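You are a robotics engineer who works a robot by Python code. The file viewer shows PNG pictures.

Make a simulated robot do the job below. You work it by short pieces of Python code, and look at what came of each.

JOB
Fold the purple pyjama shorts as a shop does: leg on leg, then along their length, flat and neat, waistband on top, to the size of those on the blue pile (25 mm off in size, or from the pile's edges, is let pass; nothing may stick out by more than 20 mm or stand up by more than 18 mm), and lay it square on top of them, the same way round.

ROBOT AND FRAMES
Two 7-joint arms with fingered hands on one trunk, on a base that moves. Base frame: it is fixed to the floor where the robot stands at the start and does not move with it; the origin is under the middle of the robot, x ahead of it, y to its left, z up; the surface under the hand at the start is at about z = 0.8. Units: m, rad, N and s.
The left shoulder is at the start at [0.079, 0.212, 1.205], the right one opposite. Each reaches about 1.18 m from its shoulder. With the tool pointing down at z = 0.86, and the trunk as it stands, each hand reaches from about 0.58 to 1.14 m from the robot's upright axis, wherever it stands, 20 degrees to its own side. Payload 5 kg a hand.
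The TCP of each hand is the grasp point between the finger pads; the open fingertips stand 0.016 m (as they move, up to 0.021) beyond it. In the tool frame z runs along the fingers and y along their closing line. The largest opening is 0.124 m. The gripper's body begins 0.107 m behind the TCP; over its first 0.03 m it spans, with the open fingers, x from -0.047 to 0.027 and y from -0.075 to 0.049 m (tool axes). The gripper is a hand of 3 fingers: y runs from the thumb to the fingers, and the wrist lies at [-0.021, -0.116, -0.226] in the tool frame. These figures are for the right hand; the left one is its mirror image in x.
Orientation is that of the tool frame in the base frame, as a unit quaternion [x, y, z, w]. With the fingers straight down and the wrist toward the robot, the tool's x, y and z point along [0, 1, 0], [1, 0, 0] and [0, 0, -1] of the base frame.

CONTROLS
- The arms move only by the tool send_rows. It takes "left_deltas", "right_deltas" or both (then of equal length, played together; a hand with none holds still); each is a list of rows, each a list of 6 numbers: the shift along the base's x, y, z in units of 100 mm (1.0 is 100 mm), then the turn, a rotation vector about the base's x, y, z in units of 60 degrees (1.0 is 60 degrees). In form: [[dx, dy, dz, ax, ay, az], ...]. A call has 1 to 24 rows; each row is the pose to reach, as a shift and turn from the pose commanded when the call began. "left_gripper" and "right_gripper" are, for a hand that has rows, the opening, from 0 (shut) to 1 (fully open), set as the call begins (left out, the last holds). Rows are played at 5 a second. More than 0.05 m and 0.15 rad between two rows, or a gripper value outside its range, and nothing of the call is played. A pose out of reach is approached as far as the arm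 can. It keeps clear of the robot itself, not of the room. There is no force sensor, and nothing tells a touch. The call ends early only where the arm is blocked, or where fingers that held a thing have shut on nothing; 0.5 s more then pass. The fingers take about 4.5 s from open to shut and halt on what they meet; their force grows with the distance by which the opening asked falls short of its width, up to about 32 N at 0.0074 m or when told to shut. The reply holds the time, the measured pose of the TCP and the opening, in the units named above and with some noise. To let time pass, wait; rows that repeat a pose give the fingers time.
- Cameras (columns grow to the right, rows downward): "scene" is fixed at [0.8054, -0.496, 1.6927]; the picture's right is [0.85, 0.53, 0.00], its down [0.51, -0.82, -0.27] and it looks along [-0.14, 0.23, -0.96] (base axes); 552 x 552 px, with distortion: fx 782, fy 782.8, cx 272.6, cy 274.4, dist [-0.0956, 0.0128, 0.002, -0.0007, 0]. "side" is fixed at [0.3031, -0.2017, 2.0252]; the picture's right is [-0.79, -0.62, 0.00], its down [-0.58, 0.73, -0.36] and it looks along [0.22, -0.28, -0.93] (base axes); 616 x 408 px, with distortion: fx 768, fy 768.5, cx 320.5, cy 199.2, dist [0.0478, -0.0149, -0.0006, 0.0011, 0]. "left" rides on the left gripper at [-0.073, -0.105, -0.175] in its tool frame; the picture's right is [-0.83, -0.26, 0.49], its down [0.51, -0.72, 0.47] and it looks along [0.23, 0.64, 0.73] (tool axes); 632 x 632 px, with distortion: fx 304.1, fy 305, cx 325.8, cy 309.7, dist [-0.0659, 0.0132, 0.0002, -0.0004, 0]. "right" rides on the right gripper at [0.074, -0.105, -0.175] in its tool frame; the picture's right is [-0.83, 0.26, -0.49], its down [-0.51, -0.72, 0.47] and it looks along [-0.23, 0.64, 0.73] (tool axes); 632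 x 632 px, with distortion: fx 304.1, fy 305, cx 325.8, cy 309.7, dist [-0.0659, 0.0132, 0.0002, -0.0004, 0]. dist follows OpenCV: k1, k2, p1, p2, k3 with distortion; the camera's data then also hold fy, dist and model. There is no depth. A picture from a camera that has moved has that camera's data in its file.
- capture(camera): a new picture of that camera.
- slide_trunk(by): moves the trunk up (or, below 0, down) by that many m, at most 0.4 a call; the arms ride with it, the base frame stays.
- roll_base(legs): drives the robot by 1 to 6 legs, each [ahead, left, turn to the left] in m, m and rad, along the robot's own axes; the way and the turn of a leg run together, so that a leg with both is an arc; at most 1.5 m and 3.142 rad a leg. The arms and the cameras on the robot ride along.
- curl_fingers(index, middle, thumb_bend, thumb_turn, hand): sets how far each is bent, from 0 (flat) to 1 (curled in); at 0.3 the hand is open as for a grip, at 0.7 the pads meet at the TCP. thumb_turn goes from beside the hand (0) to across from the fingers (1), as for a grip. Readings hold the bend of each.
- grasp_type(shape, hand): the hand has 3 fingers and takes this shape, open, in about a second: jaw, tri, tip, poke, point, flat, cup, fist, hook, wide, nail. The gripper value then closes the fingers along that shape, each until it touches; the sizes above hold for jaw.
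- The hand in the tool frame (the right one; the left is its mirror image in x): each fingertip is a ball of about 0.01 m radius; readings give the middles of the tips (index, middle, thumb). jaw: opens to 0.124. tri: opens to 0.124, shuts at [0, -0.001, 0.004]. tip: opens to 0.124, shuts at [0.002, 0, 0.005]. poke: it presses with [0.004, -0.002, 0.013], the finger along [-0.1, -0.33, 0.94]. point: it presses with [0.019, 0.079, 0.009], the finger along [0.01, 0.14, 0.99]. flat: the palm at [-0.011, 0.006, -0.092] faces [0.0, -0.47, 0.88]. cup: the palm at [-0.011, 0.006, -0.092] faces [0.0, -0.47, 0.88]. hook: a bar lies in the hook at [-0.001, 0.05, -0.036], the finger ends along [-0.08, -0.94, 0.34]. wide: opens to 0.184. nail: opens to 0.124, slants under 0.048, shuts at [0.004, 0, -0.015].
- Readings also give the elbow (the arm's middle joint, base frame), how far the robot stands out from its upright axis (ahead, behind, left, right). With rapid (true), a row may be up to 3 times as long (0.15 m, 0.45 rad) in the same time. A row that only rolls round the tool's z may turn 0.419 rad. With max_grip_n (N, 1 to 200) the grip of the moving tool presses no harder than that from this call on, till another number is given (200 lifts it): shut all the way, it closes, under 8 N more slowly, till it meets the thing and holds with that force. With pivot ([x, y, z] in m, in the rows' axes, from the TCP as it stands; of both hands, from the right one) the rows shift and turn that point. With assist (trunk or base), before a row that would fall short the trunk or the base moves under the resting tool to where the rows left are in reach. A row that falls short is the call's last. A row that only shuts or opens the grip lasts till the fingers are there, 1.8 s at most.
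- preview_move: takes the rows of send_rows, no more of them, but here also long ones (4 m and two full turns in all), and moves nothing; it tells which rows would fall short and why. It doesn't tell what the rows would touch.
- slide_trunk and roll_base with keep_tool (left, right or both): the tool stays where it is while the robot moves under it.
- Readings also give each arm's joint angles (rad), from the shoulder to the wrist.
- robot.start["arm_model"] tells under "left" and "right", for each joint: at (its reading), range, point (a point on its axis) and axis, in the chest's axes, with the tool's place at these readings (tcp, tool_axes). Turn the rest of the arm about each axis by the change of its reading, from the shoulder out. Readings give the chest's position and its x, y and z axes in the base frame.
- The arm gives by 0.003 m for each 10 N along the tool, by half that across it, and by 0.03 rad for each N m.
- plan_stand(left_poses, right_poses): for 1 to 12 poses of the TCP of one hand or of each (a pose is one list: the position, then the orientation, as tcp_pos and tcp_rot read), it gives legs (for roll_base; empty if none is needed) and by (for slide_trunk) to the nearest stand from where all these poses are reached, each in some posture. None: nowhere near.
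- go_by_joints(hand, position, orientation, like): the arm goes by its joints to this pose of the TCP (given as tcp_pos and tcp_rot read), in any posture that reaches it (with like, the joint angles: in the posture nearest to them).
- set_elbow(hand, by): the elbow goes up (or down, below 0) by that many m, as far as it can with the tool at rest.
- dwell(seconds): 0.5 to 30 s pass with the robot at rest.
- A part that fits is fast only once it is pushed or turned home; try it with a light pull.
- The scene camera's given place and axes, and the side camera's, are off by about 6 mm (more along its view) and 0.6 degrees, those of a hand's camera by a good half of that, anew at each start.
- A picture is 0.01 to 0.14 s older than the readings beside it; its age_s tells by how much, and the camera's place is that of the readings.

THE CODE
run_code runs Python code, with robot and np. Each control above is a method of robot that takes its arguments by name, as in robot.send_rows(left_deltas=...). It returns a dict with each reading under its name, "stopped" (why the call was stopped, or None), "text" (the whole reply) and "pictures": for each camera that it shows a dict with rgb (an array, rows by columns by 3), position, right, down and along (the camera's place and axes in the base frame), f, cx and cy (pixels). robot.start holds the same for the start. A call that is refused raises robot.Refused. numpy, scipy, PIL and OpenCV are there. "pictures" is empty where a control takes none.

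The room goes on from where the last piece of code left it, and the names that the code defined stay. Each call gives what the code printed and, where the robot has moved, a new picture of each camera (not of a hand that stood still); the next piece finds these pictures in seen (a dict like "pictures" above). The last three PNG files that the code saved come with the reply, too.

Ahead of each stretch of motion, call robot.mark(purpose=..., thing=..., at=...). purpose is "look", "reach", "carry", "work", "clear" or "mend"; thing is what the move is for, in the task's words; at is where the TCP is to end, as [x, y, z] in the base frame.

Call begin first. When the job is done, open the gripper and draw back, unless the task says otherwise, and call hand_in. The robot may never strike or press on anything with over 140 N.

Request:
begin()

```text
The code runs in /workdir/runs/start0.
t: 0.0
left_tcp_pos: [0.7507, -0.1518, 1.0108]
left_tcp_rot: [0.708, 0.706, -0.001, -0.002]
left_grip_width: 0.1239
left_shape: jaw
left_bend: [0.3, 0.3, 0.3, 0.97]
left_fingertips: [[-0.0091, 0.0713, 0.0042], [0.0155, 0.0721, 0.0052], [-0.0007, -0.0722, 0.0022]]
left_joint angles: [1.909, 0.237, -1.295, 1.723, 0.787, -1.698, 1.312]
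left_elbow: [0.546, 0.2902, 1.1301]
right_tcp_pos: [0.3835, -0.5881, 1.0296]
right_tcp_rot: [0.706, 0.708, -0.004, 0.003]
right_grip_width: 0.1239
right_shape: jaw
right_bend: [0.3, 0.3, 0.3, 0.97]
right_fingertips: [[0.0087, 0.0708, 0.0046], [-0.0162, 0.0721, 0.0056], [-0.0001, -0.0718, 0.0027]]
right_joint angles: [1.222, 2.386, -1.098, 2.302, 1.955, -0.407, -0.059]
right_elbow: [-0.1199, -0.5631, 1.4651]
trunk travel left (down, up): [-0.4, 0.163]
robot x, y, heading: [-0.0003, 0.0027, -0.004]
stands out: [0.85, 0.27, 0.37, 0.68]
chest position: [0.0613, 0.0002, 1.2149]
chest axes: [[0.8687, 0.0001, -0.4953], [-0.0001, 1.0, 0.0], [0.4953, 0.0, 0.8687]]
at 0 s; pictures: scene, right, left, side
```

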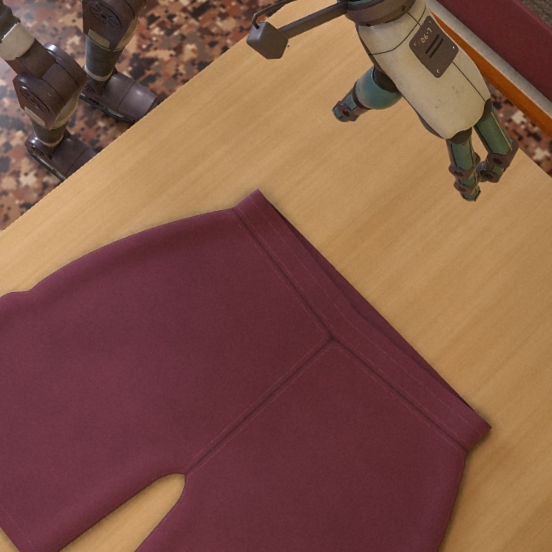

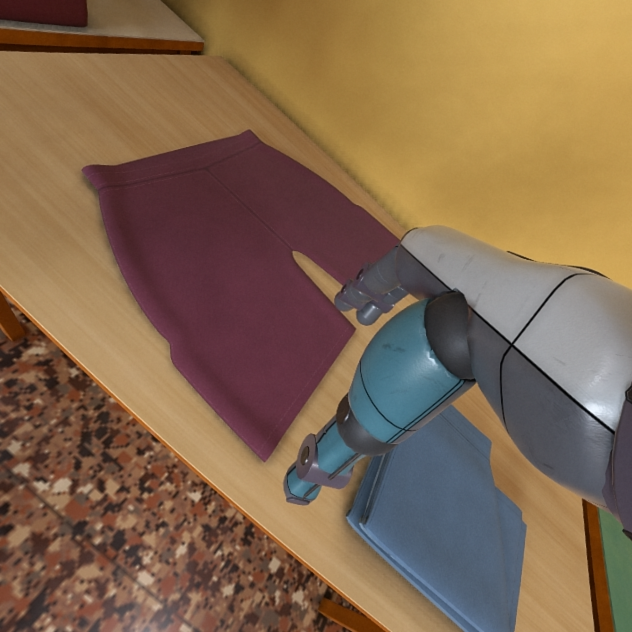

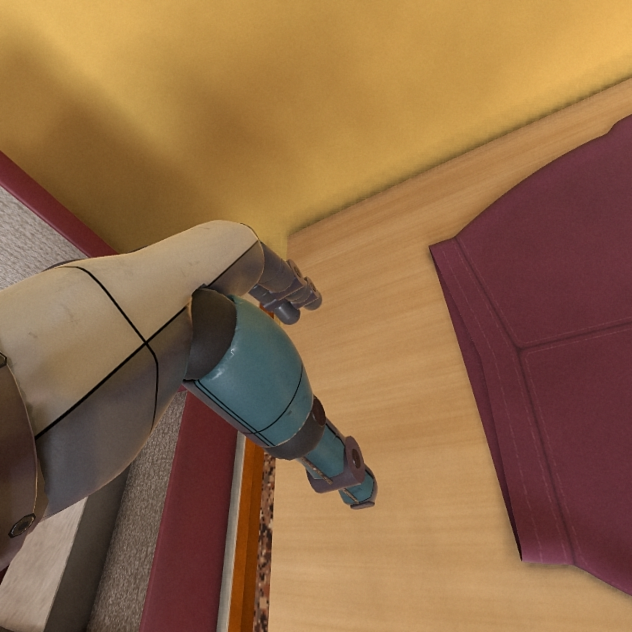

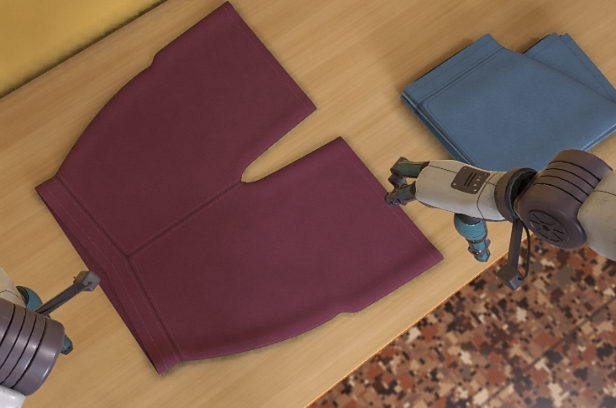

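```python
import cv2, os
from PIL import Image
s=robot.start
print(s.keys())
P=s['pictures']
for k,v in P.items():
    print(k,{a:(b if a!='rgb' else b.shape) for a,b in v.items()})
    Image.fromarray(v['rgb']).save(f'start_{k}.png')
print(s['arm_model'])
print(os.getcwd())
print([m for m in dir(robot) if not m.startswith('_')])
```

```text
dict_keys(['stopped', 'text', 't', 'left_tcp_pos', 'left_tcp_rot', 'left_grip_width', 'left_shape', 'left_bend', 'left_fingertips', 'left_joint angles', 'left_elbow', 'right_tcp_pos', 'right_tcp_rot', 'right_grip_width', 'right_shape', 'right_bend', 'right_fingertips', 'right_joint angles', 'right_elbow', 'trunk travel left (down, up)', 'robot x, y, heading', 'stands out', 'chest position', 'chest axes', 'pictures', 'arm_model'])
scene {'position': array([ 0.8054, -0.496 ,  1.6927]), 'right': array([0.849 , 0.5285, 0.    ]), 'down': array([ 0.5088, -0.8174, -0.2701]), 'along': array([-0.1427,  0.2293, -0.9628]), 'f': 782.0, 'cx': 272.6, 'cy': 274.4, 'fy': 782.8, 'dist': array([-0.0956,  0.0128,  0.002 , -0.0007,  0.    ]), 'model': 'radial', 'age_s': 0.081, 'rgb': (552, 552, 3)}
right {'position': array([ 0.2794, -0.5137,  1.2041]), 'right': array([ 0.2672, -0.8245,  0.4987]), 'down': array([-0.7203, -0.5148, -0.4651]), 'along': array([ 0.6402, -0.235 , -0.7314]), 'f': 304.1, 'cx': 325.8, 'cy': 309.7, 'fy': 305.0, 'dist': array([-0.0659,  0.0132,  0.0002, -0.0004,  0.    ]), 'model': 'radial', 'age_s': 0.036, 'rgb': (632, 632, 3)}
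left {'position': array([ 0.6465, -0.2241,  1.1847]), 'right': array([-0.2654, -0.8288, -0.4926]), 'down': array([-0.7218,  0.5095, -0.4684]), 'along': array([ 0.6392,  0.2312, -0.7335]), 'f': 304.1, 'cx': 325.8, 'cy': 309.7, 'fy': 305.0, 'dist': array([-0.0659,  0.0132,  0.0002, -0.0004,  0.    ]), 'model': 'radial', 'age_s': 0.036, 'rgb': (632, 632, 3)}
side {'position': array([ 0.3031, -0.2017,  2.0252]), 'right': array([-0.7867, -0.6173,  0.    ]), 'down': array([-0.5755,  0.7333, -0.362 ]), 'along': array([ 0.2235, -0.2848, -0.9322]), 'f': 768.0, 'cx': 320.5, 'cy': 199.2, 'fy': 768.5, 'dist': array([ 0.0478, -0.0149, -0.0006,  0.0011,  0.    ]), 'model': 'radial', 'age_s': 0.087, 'rgb': (408, 616, 3)}
{'left': {'at': [1.90956, 0.23684, -1.29434, 1.72212, 0.78627, -1.69768, 1.31249], 'range': [[-1.15192, 2.96706], [-0.40143, 2.56563], [-2.56563, 2.56563], [0.03491, 2.51327], [-2.86234, 2.86234], [-2.00713, 2.00713], [-3.00197, 3.00197]], 'point': [[0.02, 0.1279, 0.0], [0.02, 0.2117, 0.0], [0.1516, 0.2454, 0.0464], [0.463, 0.2904, 0.1665], [0.4937, 0.158, 0.2193], [0.4885, -0.1303, 0.3034], [0.5389, -0.1303, 0.2815]], 'axis': [[0.0, -1.0, 0.0], [-0.3324, 0.0, 0.9431], [-0.9168, -0.2346, -0.3231], [0.3801, -0.2653, -0.8861], [0.0175, 0.9599, -0.2799], [-0.3859, -0.2518, -0.8875], [-0.9172, 0.0011, 0.3985]], 'slides': [False, False, False, False, False, False, False], 'tcp': [0.7003, -0.1517, 0.1641], 'tool_axes': [[0.0026, 1.0, 0.0031], [0.8702, -0.0038, 0.4926], [0.4926, 0.0014, -0.8702]]}, 'right': {'at': [1.22103, 2.38552, -1.09746, 2.30139, 1.95494, -0.40631, -0.05986], 'range': [[-1.15192, 2.96706], [-0.40143, 2.56563], [-2.56563, 2.56563], [0.03491, 2.51327], [-2.86234, 2.86234], [-2.00713, 2.00713], [-3.00197, 3.00197]], 'point': [[0.02, -0.128, 0.0], [0.02, -0.2117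, 0.0], [-0.0781, -0.3102, 0.0358], [-0.2808, -0.5632, 0.1271], [-0.1403, -0.6005, 0.1386], [0.1599, -0.6079, 0.1376], [0.2103, -0.6081, 0.1158]], 'axis': [[0.0, -1.0, 0.0], [-0.3427, 0.0, -0.9394], [-0.6835, -0.686, 0.2493], [0.0112, 0.3317, 0.9433], [0.9997, -0.0246, -0.0032], [-0.0247, -0.9986, -0.0458], [0.9175, -0.0044, -0.3978]], 'slides': [False, False, False, False, False, False, False], 'tcp': [0.3718, -0.588, -0.0016], 'tool_axes': [[0.0009, 1.0, -0.0091], [0.8699, 0.0037, 0.4933], [0.4933, -0.0084, -0.8698]]}}
/workdir/runs/start0
['Refused', 'start']
at 0 s; pictures: start_right.png, start_left.png, start_side.png
```

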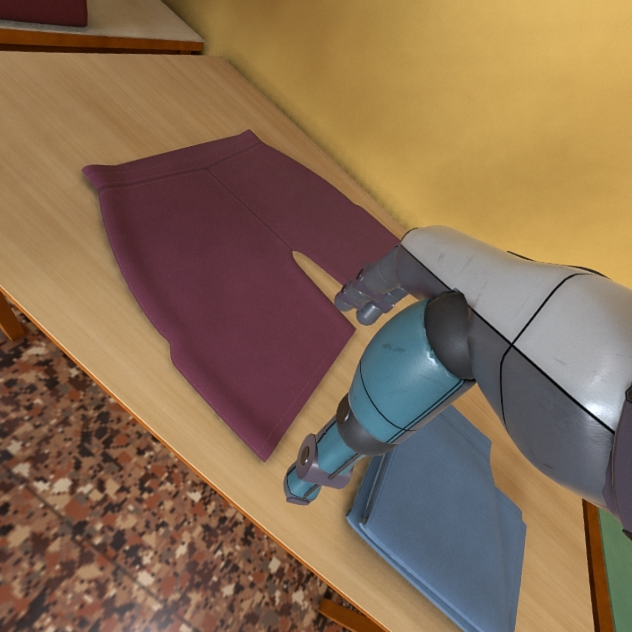

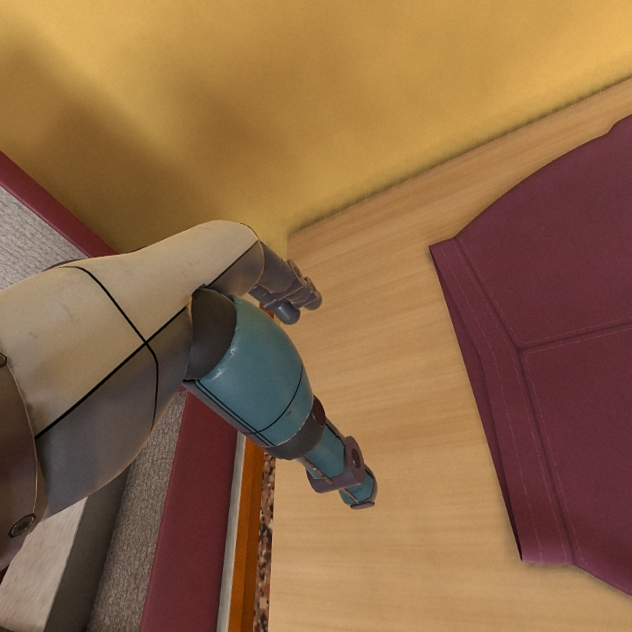

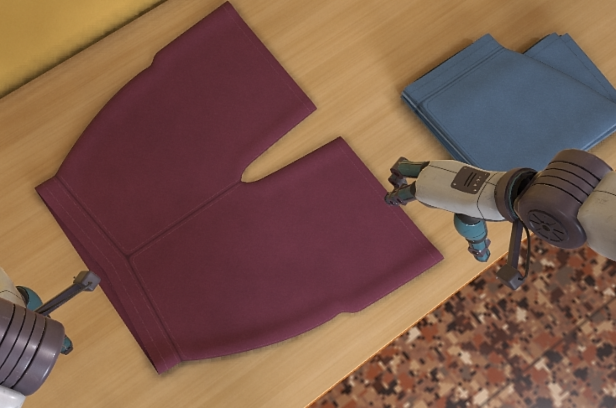

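```python
from scipy.spatial.transform import Rotation as Rot
def KD(c):
    return np.array([[c['f'],0,c['cx']],[0,c['fy'],c['cy']],[0,0,1.]]), np.array(c['dist'],float)
def RC(c): return np.array([c['right'],c['down'],c['along']],float)
def proj(c,X):
    X=np.asarray(X,float); sh=X.shape[:-1]
    p=(X.reshape(-1,3)-c['position'])@RC(c).T
    x=p[:,0]/p[:,2]; y=p[:,1]/p[:,2]; r2=x*x+y*y
    k1,k2,p1,p2,k3=c['dist']
    k=1+k1*r2+k2*r2*r2+k3*r2**3
    xd=x*k+2*p1*x*y+p2*(r2+2*x*x); yd=y*k+p1*(r2+2*y*y)+2*p2*x*y
    u=c['f']*xd+c['cx']; v=c['fy']*yd+c['cy']
    bad=(p[:,2]<=0.01)|(r2>4)
    u[bad]=-1e4; v[bad]=-1e4
    return np.stack([u,v],-1).reshape(*sh,2)
def ray(c,uv):
    K,D=KD(c)
    n=cv2.undistortPointsIter(np.array([[uv]],float),K,D,None,None,(3,100,1e-10))[0,0]
    d=np.array([n[0],n[1],1])@RC(c); return d/np.linalg.norm(d)
def onz(c,uv,z):
    d=ray(c,uv); return c['position']+d*(z-c['position'][2])/d[2]
def tri(obs):
    A=np.zeros((3,3)); b=np.zeros(3)
    for c,uv in obs:
        d=ray(c,uv); M=np.eye(3)-np.outer(d,d); A+=M; b+=M@c['position']
    X=np.linalg.solve(A,b)
    return X,[np.round(proj(c,X)-uv,1) for c,uv in obs]
def ortho(c,z,x0=0.1,x1=1.25,y0=-1.25,y1=0.1,s=0.0015,grid=True):
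    # image: up=+x, left=+y
    xs=np.arange(x1,x0,-s); ys=np.arange(y1,y0,-s)
    Y,X=np.meshgrid(ys,xs)
    uv=proj(c,np.stack([X,Y,np.full_like(X,z)],-1)).astype(np.float32)
    im=cv2.remap(c['rgb'],uv[...,0],uv[...,1],cv2.INTER_CUBIC)
    if grid:
        im=im.copy()
        for x in np.arange(np.ceil(x0*10)/10,x1,0.1):
            r=int(round((x1-x)/s)); ov=im.copy(); cv2.line(ov,(0,r),(im.shape[1],r),(255,255,255),1); im=cv2.addWeighted(ov,.3,im,.7,0); cv2.putText(im,f'{x:.1f}',(2,r-2),0,0.4,(255,255,0),1)
        for y in np.arange(np.ceil(y0*10)/10,y1,0.1):
            r=int(round((y1-y)/s)); ov=im.copy(); cv2.line(ov,(r,0),(r,im.shape[0]),(255,255,255),1); im=cv2.addWeighted(ov,.3,im,.7,0); cv2.putText(im,f'{y:.1f}',(r+2,12),0,0.4,(255,255,0),1)
    return im
def save(im,n): Image.fromarray(im).save(n)
P0=P
print('waist far',tri([(P['scene'],(491,428)),(P['side'],(35,188)),(P['left'],(429,246)),(P['right'],(249,130))]))
print('waist near',tri([(P['scene'],(258,189)),(P['side'],(160,374)),(P['left'],(522,561)),(P['right'],(82,168))]))
print('crotch',tri([(P['scene'],(184,474)),(P['side'],(243,181)),(P['right'],(293,251))]))
print('mid',tri([(P['scene'],(333,339)),(P['side'],(128,258)),(P['left'],(520,350)),(P['right'],(207,169))]))
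print('hem near out',tri([(P['side'],(443,258)),(P['right'],(264,461))]))
print('hem near in',tri([(P['side'],(341,136)),(P['right'],(355,329))]))
save(ortho(P['side'],0.8),'o_side.png'); save(ortho(P['right'],0.8),'o_right.png'); save(ortho(P['scene'],0.8),'o_scene.png')
```

```text
waist far (array([ 0.98825436, -0.30142878,  0.79508458]), [array([7.5, 1.3]), array([ 8.1, -1.7]), array([-1. , -0.6]), array([-3.1, -1.7])])
waist near (array([ 0.60643717, -0.19870303,  0.8064844 ]), [array([ 4.9, -0.9]), array([ 6.5, -2.5]), array([-1.2, -7.5]), array([-6.9, -2.5])])
crotch (array([ 0.71686169, -0.53065134,  0.79938656]), [array([4.6, 2.5]), array([ 6.7, -2.4]), array([-4.3, -3.2])])
mid (array([ 0.77910641, -0.30914248,  0.79409572]), [array([5.1, 1.1]), array([ 7.9, -3.1]), array([-2.6, -3.2]), array([-5.6, -2.2])])
hem near out (array([ 0.3790309 , -0.655986  ,  0.71240861]), [array([ 1.4, -3.5]), array([-4.4, -0.4])])
hem near in (array([ 0.64764072, -0.71050949,  0.77921121]), [array([ 3.4, -3.7]), array([-4.2, -2. ])])
at 0 s; pictures: o_side.png, o_right.png, o_scene.png
```

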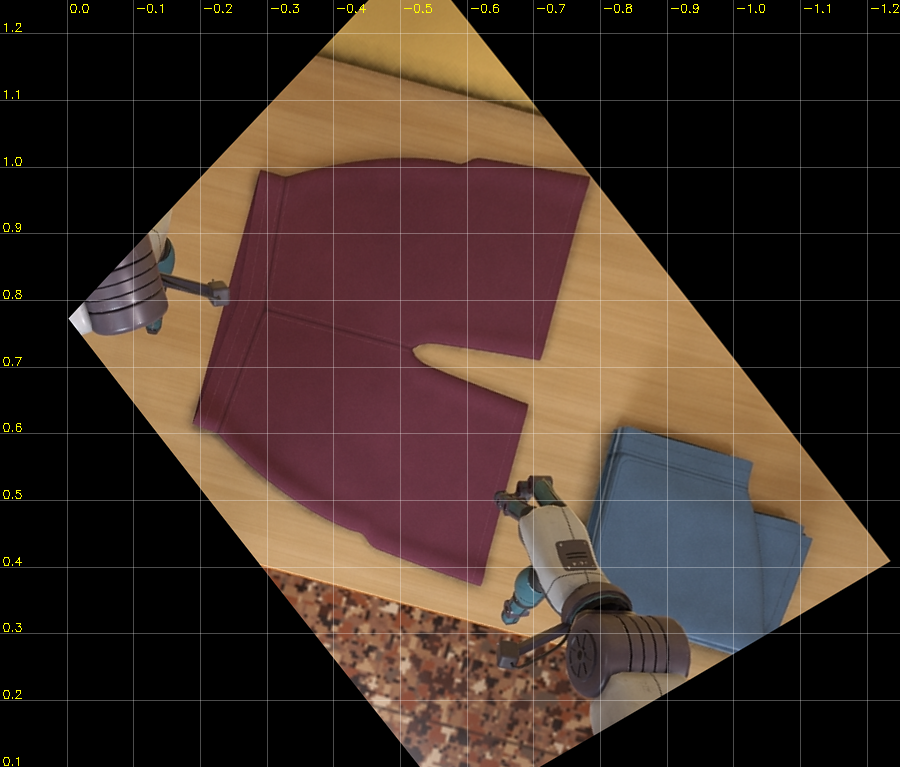

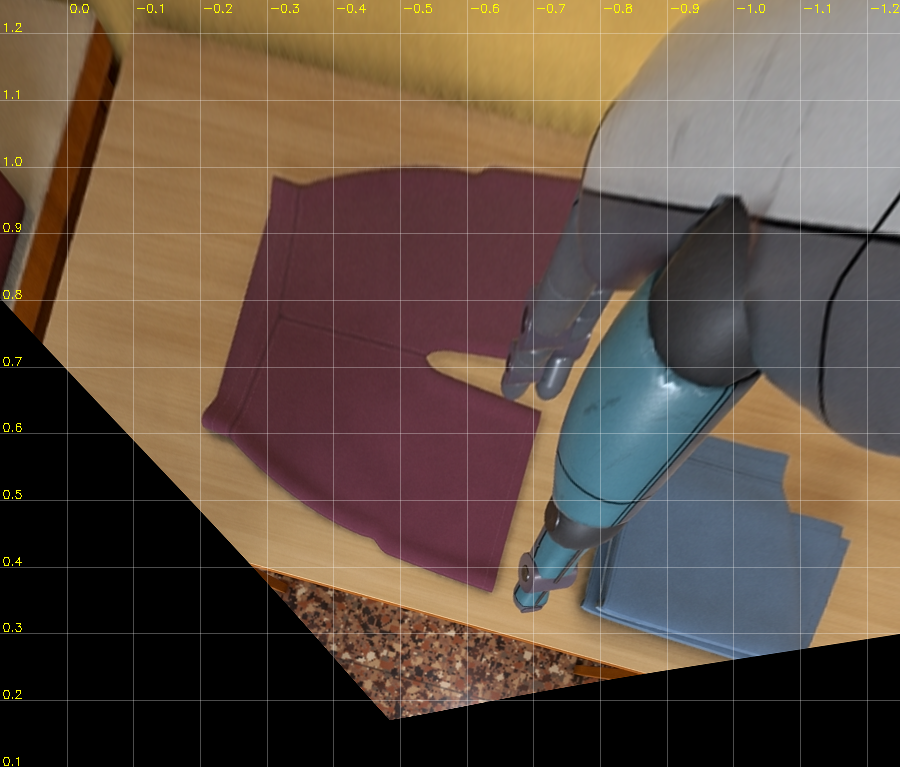

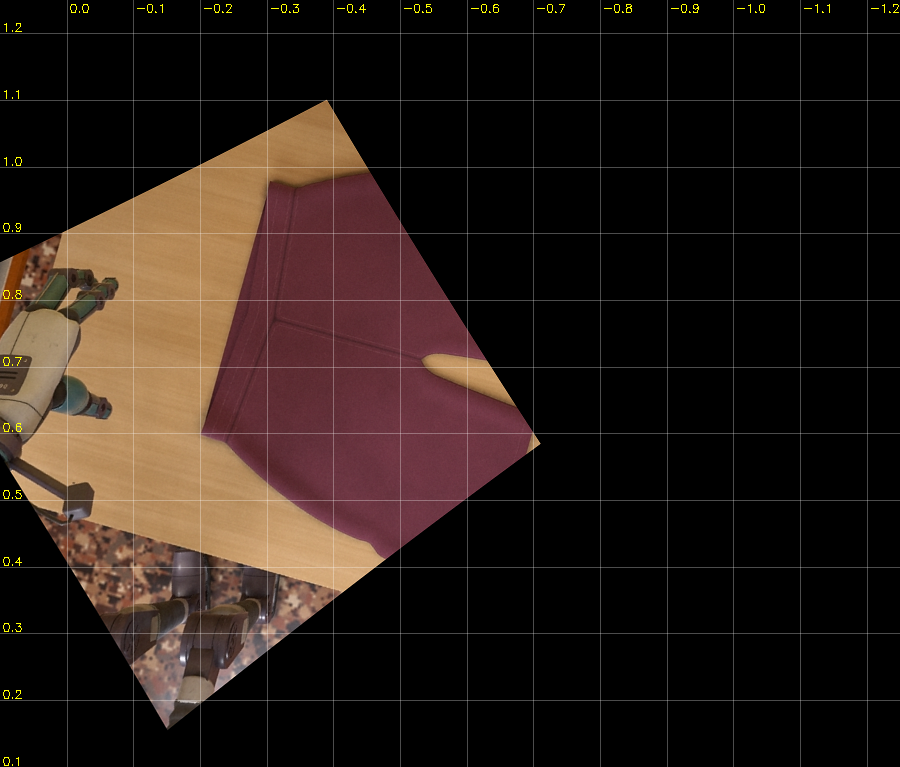

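```python
def crop(im,x0,y0,x1,y1,k=4,gamma=1.0):
    c=cv2.resize(im[y0:y1,x0:x1],None,fx=k,fy=k,interpolation=cv2.INTER_CUBIC)
    if gamma!=1: c=(255*(c/255.)**gamma).astype(np.uint8)
    return c
save(crop(P['side']['rgb'],380,10,616,200,5,0.8),'c1.png')
save(crop(P['right']['rgb'],320,380,560,632,4,0.8),'c2.png')
save(crop(P['scene']['rgb'],200,170,520,480,3,0.7),'c3.png')
```

```text
at 0 s; pictures: c1.png, c2.png, c3.png
```

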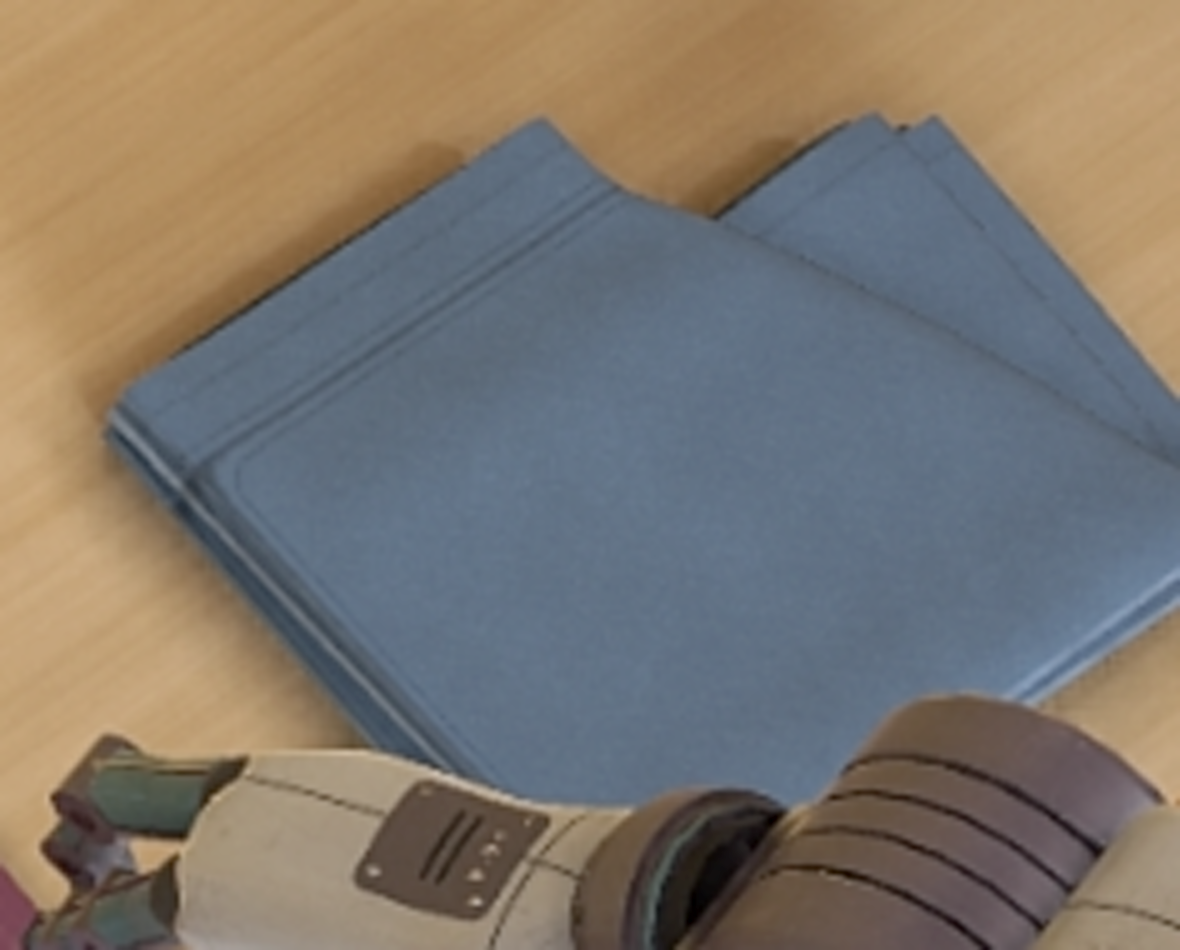

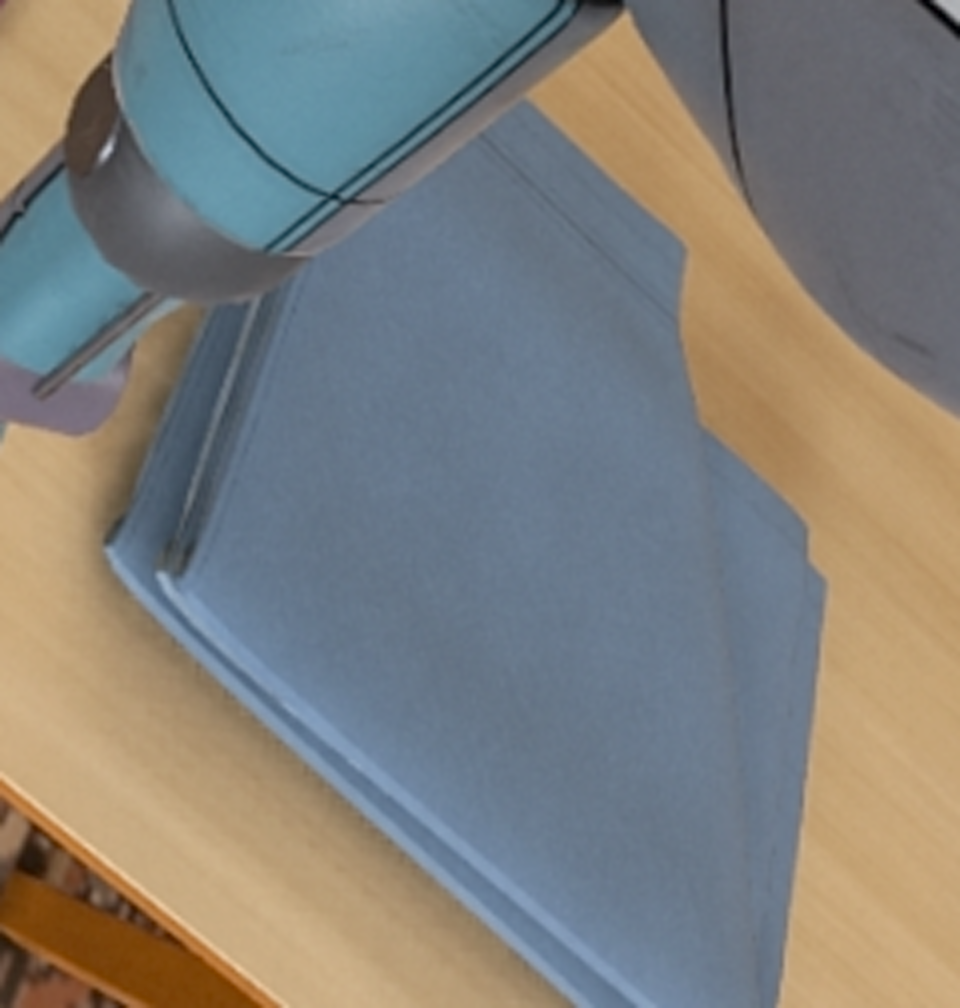

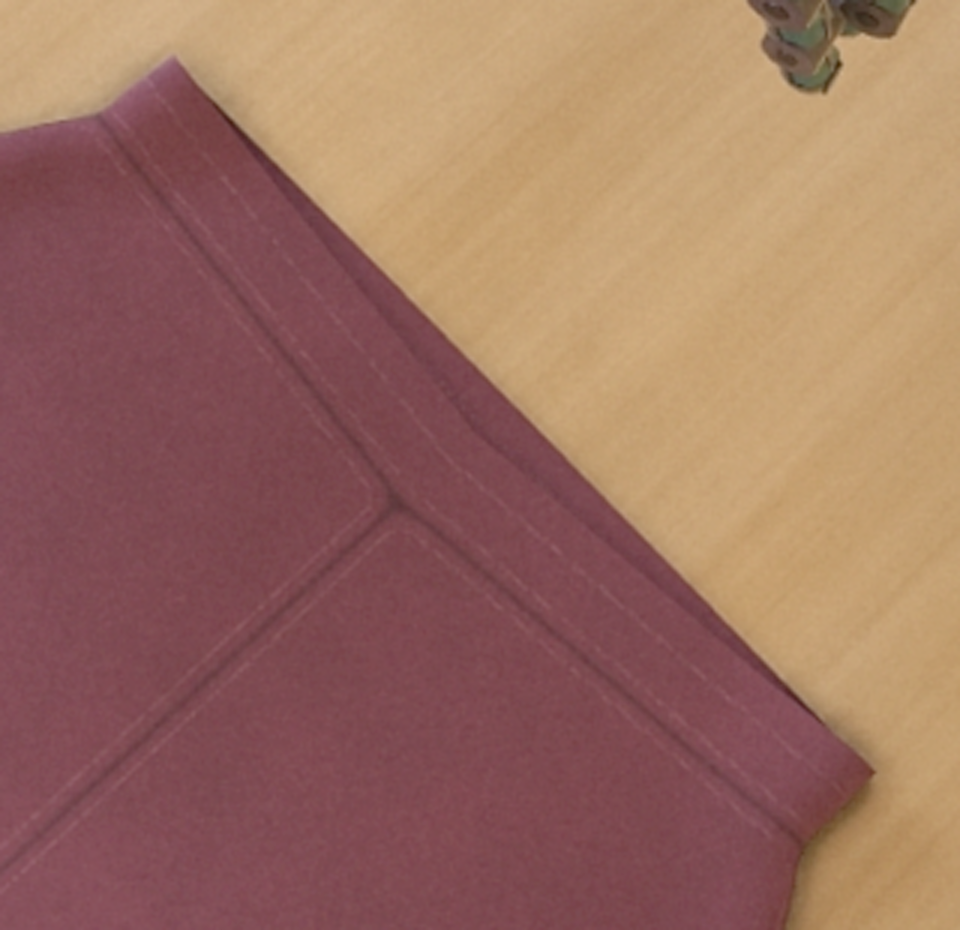

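```python
def tiles(items,r=14,k=9,ncol=4,gamma=0.75):
    out=[]
    for c,uv,lab in items:
        im=c['rgb'] if isinstance(c,dict) else c
        u,v=uv
        M=np.array([[1/k,0,u-r],[0,1/k,v-r]])
        t=cv2.warpAffine(im,M,(2*r*k+1,2*r*k+1),flags=cv2.INTER_CUBIC|cv2.WARP_INVERSE_MAP)
        t=(255*(t/255.)**gamma).astype(np.uint8)
        m=r*k
        for d in range(-10,11,5):
            for e in range(-10,11,5):
                cv2.circle(t,(m+d*k,m+e*k),1,(0,255,255),-1)
        cv2.circle(t,(m,m),4,(0,255,0),1)
        cv2.putText(t,f'{lab} {u:.1f},{v:.1f}',(3,12),0,0.42,(255,255,255),1)
        out.append(np.pad(t,((1,1),(1,1),(0,0))))
    while len(out)%ncol: out.append(np.zeros_like(out[0]))
    return np.vstack([np.hstack(out[i:i+ncol]) for i in range(0,len(out),ncol)])
obs={
'wf':{'scene':(491,428),'side':(35,188),'left':(429,246),'right':(249,130)},
'wn':{'scene':(258,189),'side':(160,374),'left':(522,561),'right':(82,168)},
'mid':{'scene':(331,337),'side':(128,258),'left':(520,350),'right':(207,169)},
'cr':{'scene':(184,474),'side':(243,181),'right':(293,251)},
'hno':{'side':(443,258),'right':(264,461)},
'hni':{'side':(341,136),'right':(355,329)},
'nn':{'scene':(28,292),'side':(341,312),'right':(170,344)},
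'nf':{'side':(153,63),'left':(607,133),'right':(354,203)},
'bw':{'side':(488.5,33),'right':(491.5,442)},
'bh1':{'side':(555.5,32),'right':(521.5,512)},
'bh2':{'side':(567,33),'right':(526.5,525)},
}
it=[(P[c],uv,n+' '+c) for n,o in obs.items() for c,uv in o.items()]
save(tiles(it[:16]),'c1.png'); save(tiles(it[16:]),'c2.png')
```

```text
at 0 s; pictures: c1.png, c2.png
```

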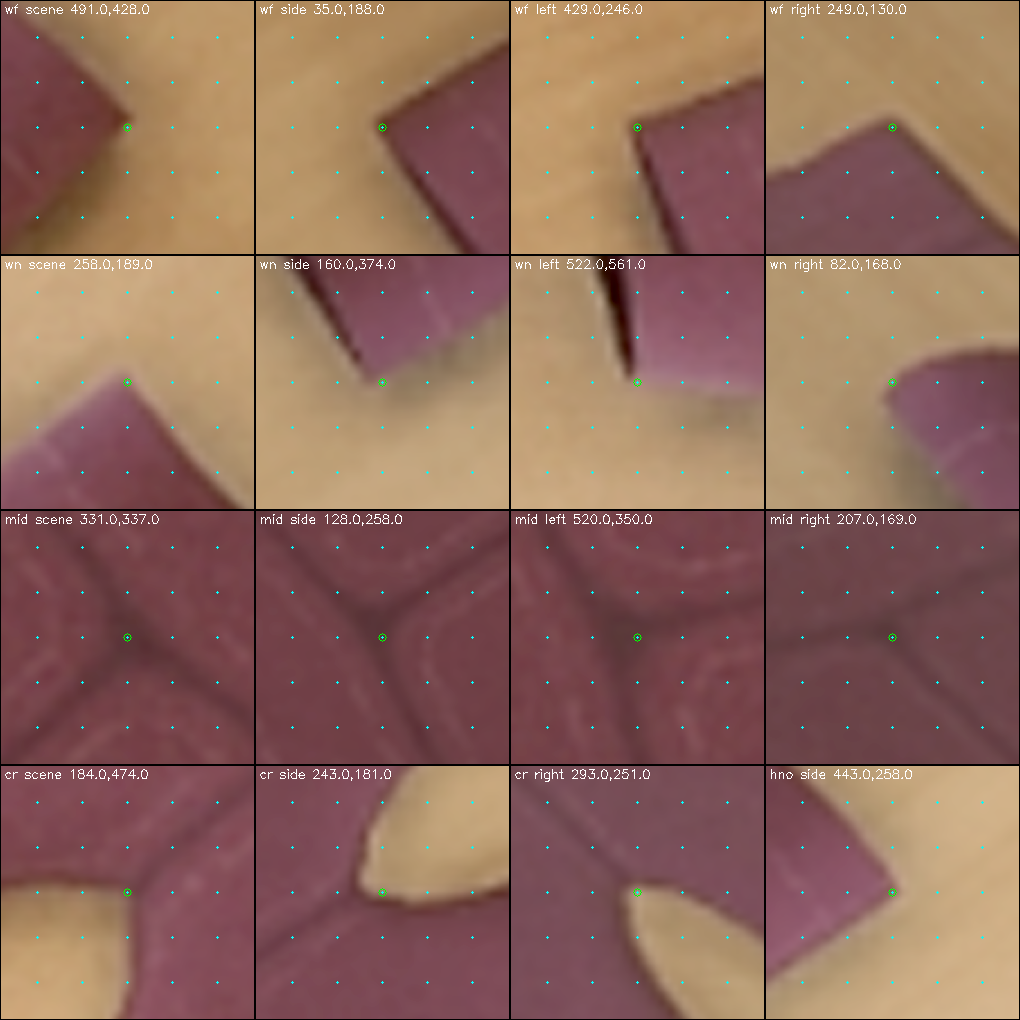

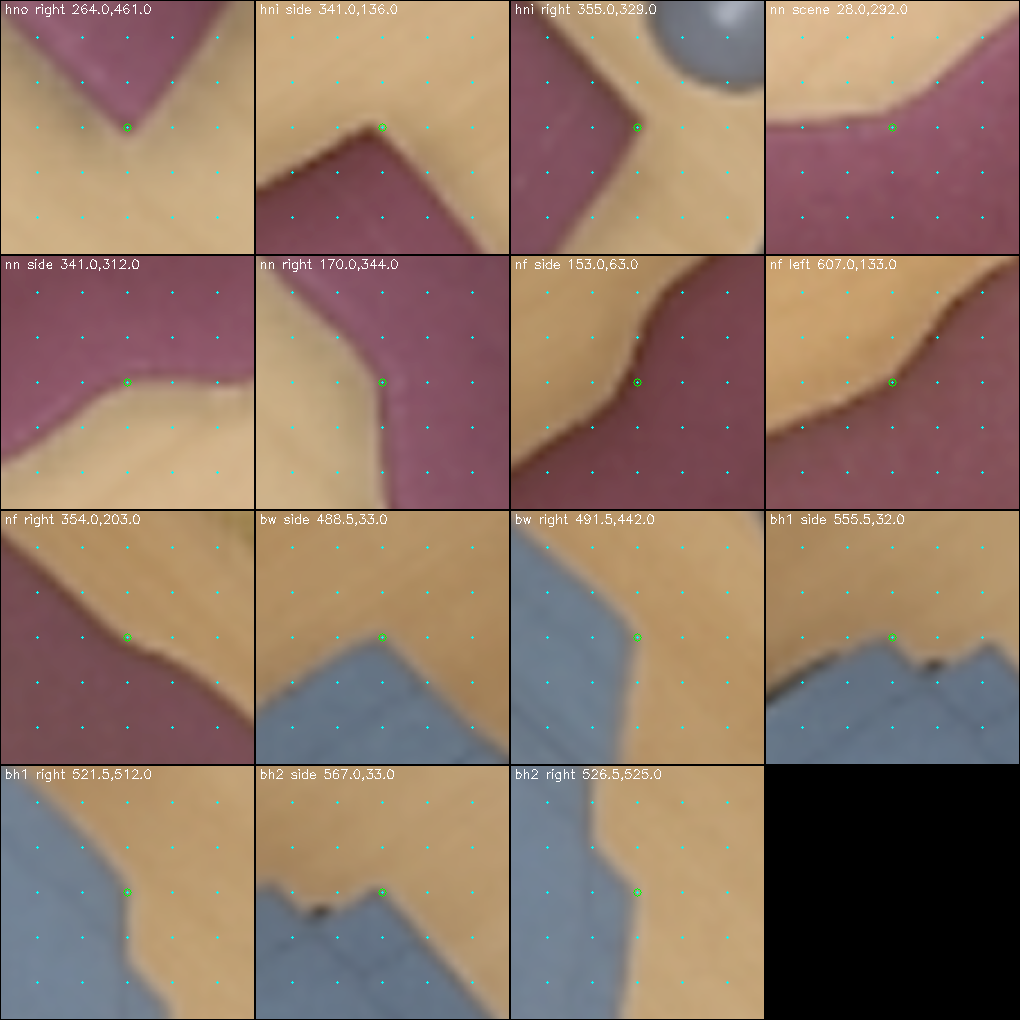

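```python
obs={
'wf':{'scene':(491.5,427),'side':(34.2,187.5),'left':(428.2,245.5),'right':(249.3,128.7)},
'wn':{'scene':(257.3,187.7),'side':(158.7,374.5),'left':(521.3,561),'right':(81,169.5)},
'mid':{'scene':(331.3,338),'side':(127,256.7),'left':(518,348.5),'right':(206,168.3)},
'cr':{'scene':(184.7,473.5),'side':(240.3,181),'right':(291.7,250.2)},
'hno':{'side':(443.8,258),'right':(264.2,462)},
'hni':{'side':(340.3,135.6),'right':(356,328.6)},
'nn':{'scene':(27.5,290.4),'side':(340,311.8),'right':(169.5,343.3)},
'nf':{'side':(150.8,64.3),'left':(607,133),'right':(354,203.5)},
'bw':{'side':(488.3,32.5),'right':(491.3,441.6)},
'bh1':{'side':(555.2,31.8),'right':(521.5,511.3)},
'bh2':{'side':(566.6,32.4),'right':(526.5,525)},
}
def tips(r,h):
    R=Rot.from_quat(r[h+'_tcp_rot']); return np.array(r[h+'_tcp_pos'])+R.apply(np.array(r[h+'_fingertips']))
it=[]
for c,h in [('scene','left'),('side','right'),('left','left'),('right','right')]:
    for i,X in enumerate(tips(s,h)):
        it.append((P[c],tuple(proj(P[c],X)),f'{c}{i}'))
save(tiles(it,r=30,k=5,ncol=3),'c1.png')
```

```text
at 0 s; pictures: c1.png
```

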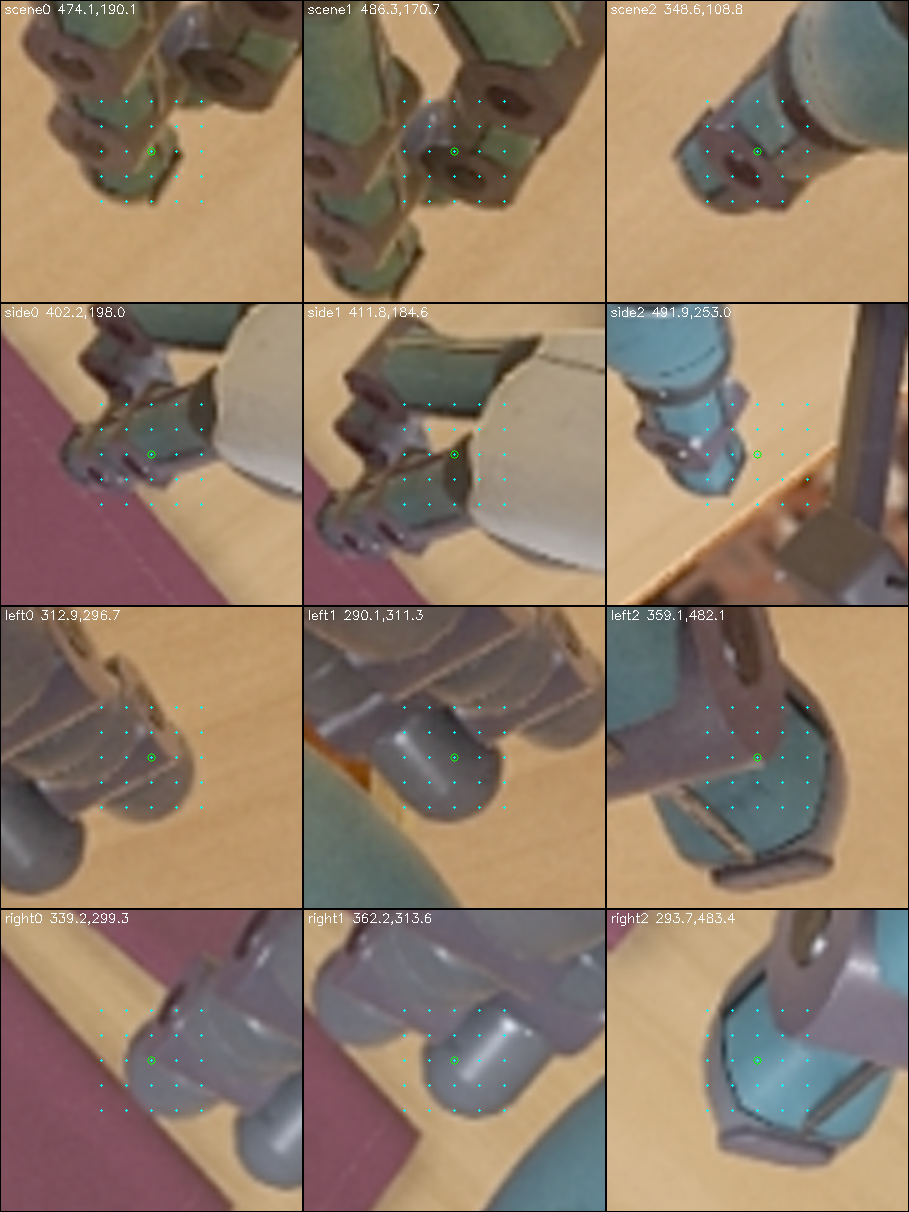

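```python
from scipy.optimize import least_squares
def corr(c,p):
    # p: 3 shift (camera axes), 3 rot (camera axes)
    R=RC(c); d=dict(c)
    d['position']=np.array(c['position'])+p[:3]@R
    R2=Rot.from_rotvec(p[3:]).as_matrix().T@R
    d['right'],d['down'],d['along']=R2
    return d
cams=['scene','side','left','right']
tl=tips(s,'left'); tr=tips(s,'right')
known=[('left',tl[0],(311.4,300),2),('left',tl[1],(290.1,314.5),2),('left',tl[2],(357.3,484),3),
('right',tr[0],(343,301.3),2),('right',tr[1],(365.7,315.2),2),('right',tr[2],(300,484.5),3),
('scene',tl[0],(470,191),4),('scene',tl[2],(342,111),4),('side',tr[2],(482,253),4),('side',tr[0],(392,198),4)]
names=list(obs)
X0=np.array([tri([(P[c],uv) for c,uv in obs[n].items()])[0] for n in names])
def res(x):
    C={c:corr(P[c],x[6*i:6*i+6]) for i,c in enumerate(cams)}
    X=x[25:].reshape(-1,3); zt=x[24]
    r=[]
    for i,c in enumerate(cams):
        k=1 if i<2 else 0.7
        r+=list(x[6*i:6*i+3]/(np.array([.004,.004,.008])*k))+list(x[6*i+3:6*i+6]/(0.007*k))
    for n,Xi in zip(names,X):
        for c,uv in obs[n].items(): r+=list((proj(C[c],Xi)-uv)/0.7)
        if n[0]!='b': r.append((Xi[2]-zt)/0.003)
    for c,Xi,uv,sg in known: r+=list((proj(C[c],Xi)-uv)/sg)
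    return np.array(r)
sol=least_squares(res,np.r_[np.zeros(24),0.8,X0.ravel()])
x=sol.x; print(sol.cost)
CC={c:x[6*i:6*i+6] for i,c in enumerate(cams)}
for c in cams: print(c,np.round(CC[c][:3]*1000,1),np.round(np.degrees(CC[c][3:]),2))
cov=np.linalg.inv(sol.jac.T@sol.jac); print('z',x[24],np.sqrt(cov[24,24]))
F=dict(zip(names,x[25:].reshape(-1,3)))
for n in names: print(n,np.round(F[n],4))
C0={c:corr(P[c],CC[c]) for c in cams}
for c,pts in [('side',[(307,407),(400,336),(505,254)]),('right',[(0,287),(200,473),(390,631)]),('scene',[(0,231),(150,112),(295,0)])]:
    print(c,[np.round(onz(C0[c],p,x[24]-0.005),3) for p in pts])
```

```text
12.016317575222173
scene [ 1.5  0.2 -5. ] [-0.01  0.18 -0.12]
side [ 3.3 -0.6 -2.6] [0.11 0.56 0.11]
left [ 0.6 -1.3 -0.5] [ 0.23  0.1  -0.24]
right [-2.7 -1.5 -4.4] [ 0.18 -0.26 -0.06]
z 0.8021488342017362 0.003011407180881519
wf [ 0.9838 -0.3029  0.8038]
wn [ 0.6035 -0.1994  0.8067]
mid [ 0.7763 -0.3104  0.8011]
cr [ 0.7158 -0.5297  0.8004]
hno [ 0.3598 -0.6312  0.8025]
hni [ 0.6319 -0.7052  0.8017]
nn [ 0.44   -0.4534  0.8014]
nf [ 0.9934 -0.6066  0.7996]
bw [ 0.5352 -1.0146  0.845 ]
bh1 [ 0.4416 -1.0921  0.8413]
bh2 [ 0.4243 -1.1047  0.84  ]
side [array([ 0.391, -0.303,  0.797]), array([ 0.341, -0.482,  0.797]), array([ 0.283, -0.702,  0.797])]
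right [array([ 0.403, -0.265,  0.797]), array([ 0.321, -0.565,  0.797]), array([ 0.239, -0.866,  0.797])]
scene [array([ 0.363, -0.411,  0.797]), array([ 0.43 , -0.181,  0.797]), array([0.499, 0.061, 0.797])]
at 0 s; pictures: none, as the robot has not moved
```

```python
TH=np.radians(-15.3)
eA=np.array([np.cos(TH),np.sin(TH),0]); eL=np.array([-np.sin(TH),np.cos(TH),0]); eZ=np.array([0,0,1.])
RT=np.array([eA,eL,eZ]).T
def T2B(p): return np.asarray(p,float)@RT.T
def B2T(p): return np.asarray(p,float)@RT
def orthoT(c,z,a0=0.4,a1=1.3,l0=-1.1,l1=0.1,s=0.00125,step=0.1,gamma=0.8,polys=(),pts=()):
    xs=np.arange(a1,a0,-s); ys=np.arange(l1,l0,-s)
    Y,X=np.meshgrid(ys,xs)
    uv=proj(c,T2B(np.stack([X,Y,np.full_like(X,z)],-1))).astype(np.float32)
    im=cv2.remap(c['rgb'],uv[...,0],uv[...,1],cv2.INTER_CUBIC)
    im=(255*(im/255.)**gamma).astype(np.uint8)
    if step:
        ov=im.copy()
        for x in np.arange(np.ceil(a0/step)*step,a1,step):
            r=int(round((a1-x)/s)); cv2.line(ov,(0,r),(im.shape[1],r),(255,255,255),1); cv2.putText(im,f'{x:.2f}',(2,r-2),0,0.4,(255,255,0),1); cv2.putText(ov,f'{x:.2f}',(2,r-2),0,0.4,(255,255,0),1)
        for y in np.arange(np.ceil(l0/step)*step,l1,step):
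            r=int(round((l1-y)/s)); cv2.line(ov,(r,0),(r,im.shape[0]),(255,255,255),1); cv2.putText(im,f'{y:.2f}',(r+2,12),0,0.4,(255,255,0),1); cv2.putText(ov,f'{y:.2f}',(r+2,12),0,0.4,(255,255,0),1)
        im=cv2.addWeighted(ov,.25,im,.75,0)
    for pl in polys:
        q=np.array([[(l1-p[1])/s,(a1-p[0])/s] for p in pl]); cv2.polylines(im,[np.round(q).astype(np.int32)],True,(0,255,0),1)
    for p in pts:
        cv2.circle(im,(int(round((l1-p[1])/s)),int(round((a1-p[0])/s))),4,(0,255,255),1)
    return im
for n in names: print(n,np.round(B2T(F[n]),4))
print('hfo',B2T(onz(C0['side'],(228,1),0.802)),'hfi',B2T(onz(C0['side'],(316.5,107),0.802)))
save(orthoT(C0['side'],0.802),'o1.png')
save(orthoT(C0['side'],0.845,0.42,0.87,-1.05,-0.55,0.0006,0.05),'o2.png')
save(orthoT(C0['right'],0.845,0.42,0.87,-1.05,-0.55,0.0006,0.05),'o3.png')
```

```text
wf [ 1.0288 -0.0326  0.8038]
wn [ 0.6347 -0.0331  0.8067]
mid [ 0.8307 -0.0945  0.8011]
cr [ 0.8302 -0.3221  0.8004]
hno [ 0.5136 -0.5138  0.8025]
hni [ 0.7956 -0.5135  0.8017]
nn [ 0.5441 -0.3212  0.8014]
nf [ 1.1183 -0.323   0.7996]
bw [ 0.784  -0.8374  0.845 ]
bh1 [ 0.7142 -0.9369  0.8413]
bh2 [ 0.7008 -0.9536  0.84  ]
hfo [ 1.14708509 -0.51383025  0.802     ] hfi [ 0.86638582 -0.51352976  0.802     ]
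at 0 s; pictures: o1.png, o2.png, o3.png
```

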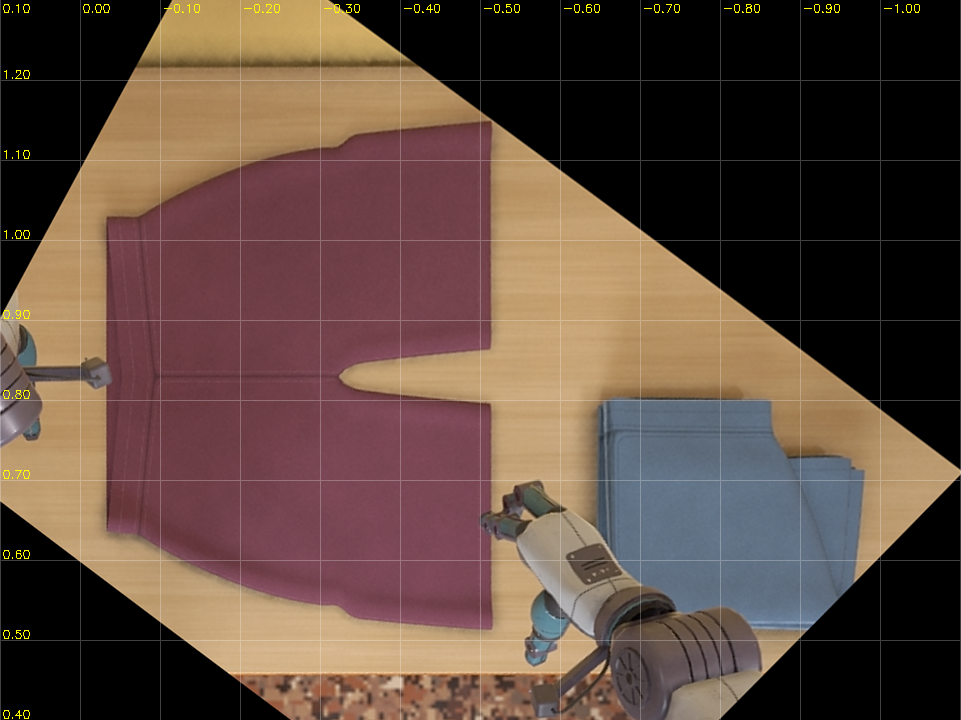

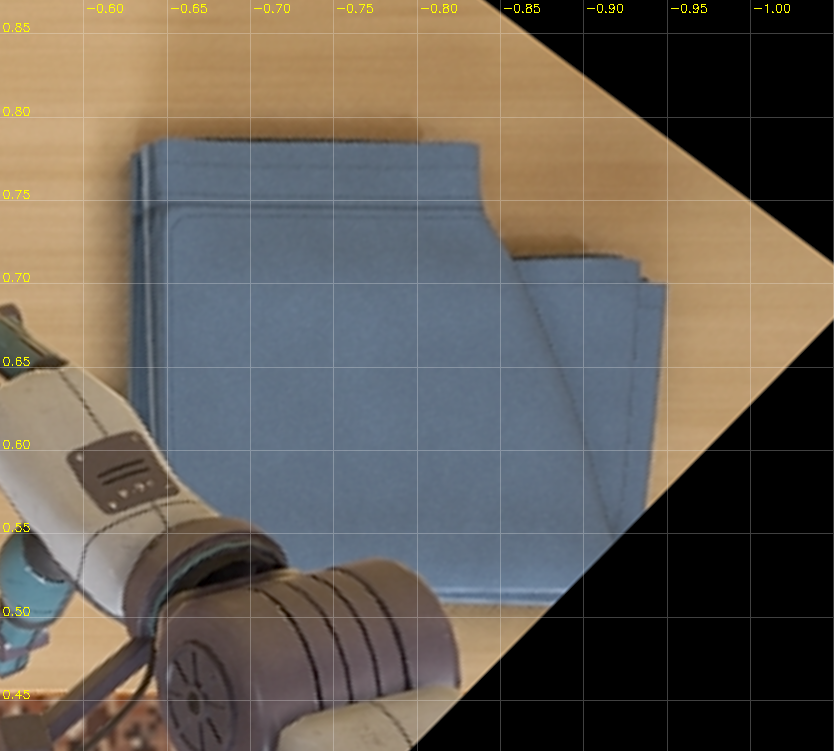

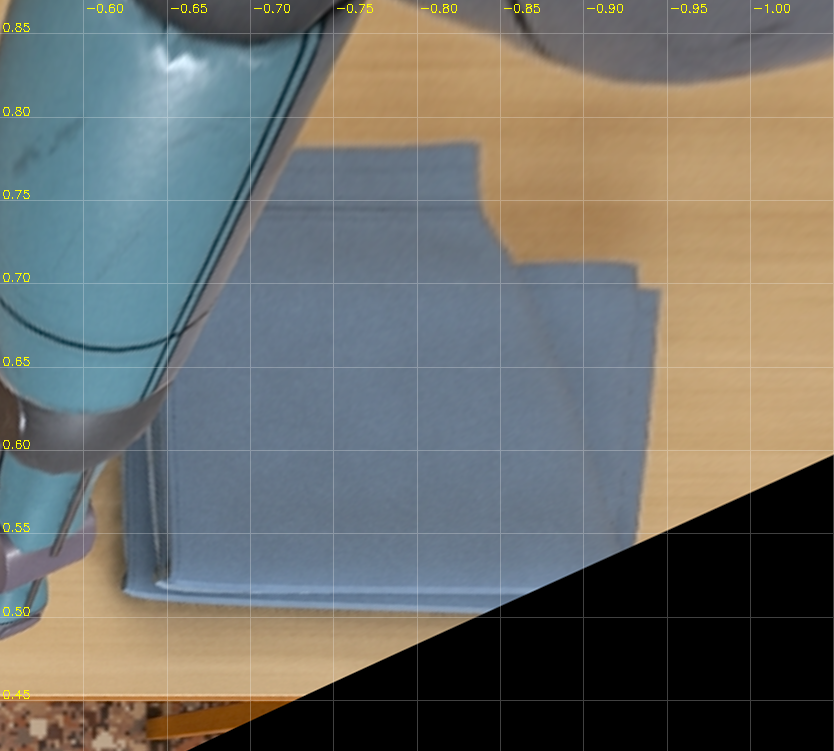

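```python
R0=Rot.from_matrix(np.array([[0,1,0],[1,0,0],[0,0,-1.]]).T)
def ori(yaw=0,tilt=0,roll=0,base=None):
    # yaw about z (deg, from table A), tilt: fingers lean toward tool y; roll: lean about the closing line
    b=TH if base is None else base
    return Rot.from_euler('z',b+np.radians(yaw))*Rot.from_euler('y',-np.radians(tilt))*Rot.from_euler('x',np.radians(roll))*R0
cmd={h:(np.array(s[h+'_tcp_pos']),Rot.from_quat(s[h+'_tcp_rot'])) for h in('left','right')}
def rows_for(h,poses,c=None):
    p0,r0=(c or cmd)[h]
    return [list((np.array(p)-p0)/0.1)+list((r*r0.inv()).as_rotvec()/np.radians(60)) for p,r in poses]
def fold1_keys(r,L,tilt_end=40):
    out=[((0.83+r+0.02,L,0.90),0),((0.83+r+0.02,L,0.815),0)]
    for a in (30,60,90,120,150,175):
        out.append(((0.83+r*np.cos(np.radians(a)),L,0.815+r*0.9*np.sin(np.radians(a))),tilt_end*max(0,a-60)/115))
    out.append(((0.83-r-0.06,L,0.87),tilt_end))
    return out
for a0 in (0.0,0.04):
    l0=-0.27
    kw={}
    for h,r_,L in (('left',0.155,-0.06),('right',0.275,-0.485)):
        ps=[((p[0]-a0,p[1]-l0,p[2]),ori(0,t,0,0)) for p,t in fold1_keys(r_,L)]
        kw[h+'_deltas']=rows_for(h,ps)
    r=robot.preview_move(**kw); print(a0,r['text'])
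```

```text
0.0 right hand would fall short: row 1, 2, 7, 8, 9 (row 1: the arm is stretched; short by 0.013 m and 0.0 rad; the last pose is in reach with the trunk moved by 0.1 m; with assist the robot looks for a place from which the rows are in reach)
left fingertips at the last pose, as now bent (base frame): [[0.672, 0.201, 0.913], [0.673, 0.226, 0.913], [0.561, 0.21, 0.822]]
right fingertips at the last pose, as now bent (base frame): [[0.552, -0.206, 0.912], [0.553, -0.231, 0.912], [0.441, -0.215, 0.822]]
0.04 right hand would fall short: row 7, 8, 9 (row 7: joint 4 at its end (1 is at the shoulder); short by 0.101 m and 0.14 rad; the last pose is in reach with the trunk moved by 0.1 m; with assist the robot looks for a place from which the rows are in reach)
left fingertips at the last pose, as now bent (base frame): [[0.632, 0.201, 0.913], [0.633, 0.226, 0.913], [0.521, 0.21, 0.822]]
right fingertips at the last pose, as now bent (base frame): [[0.512, -0.206, 0.912], [0.513, -0.231, 0.912], [0.401, -0.215, 0.822]]
at 0 s; pictures: scene, side
```

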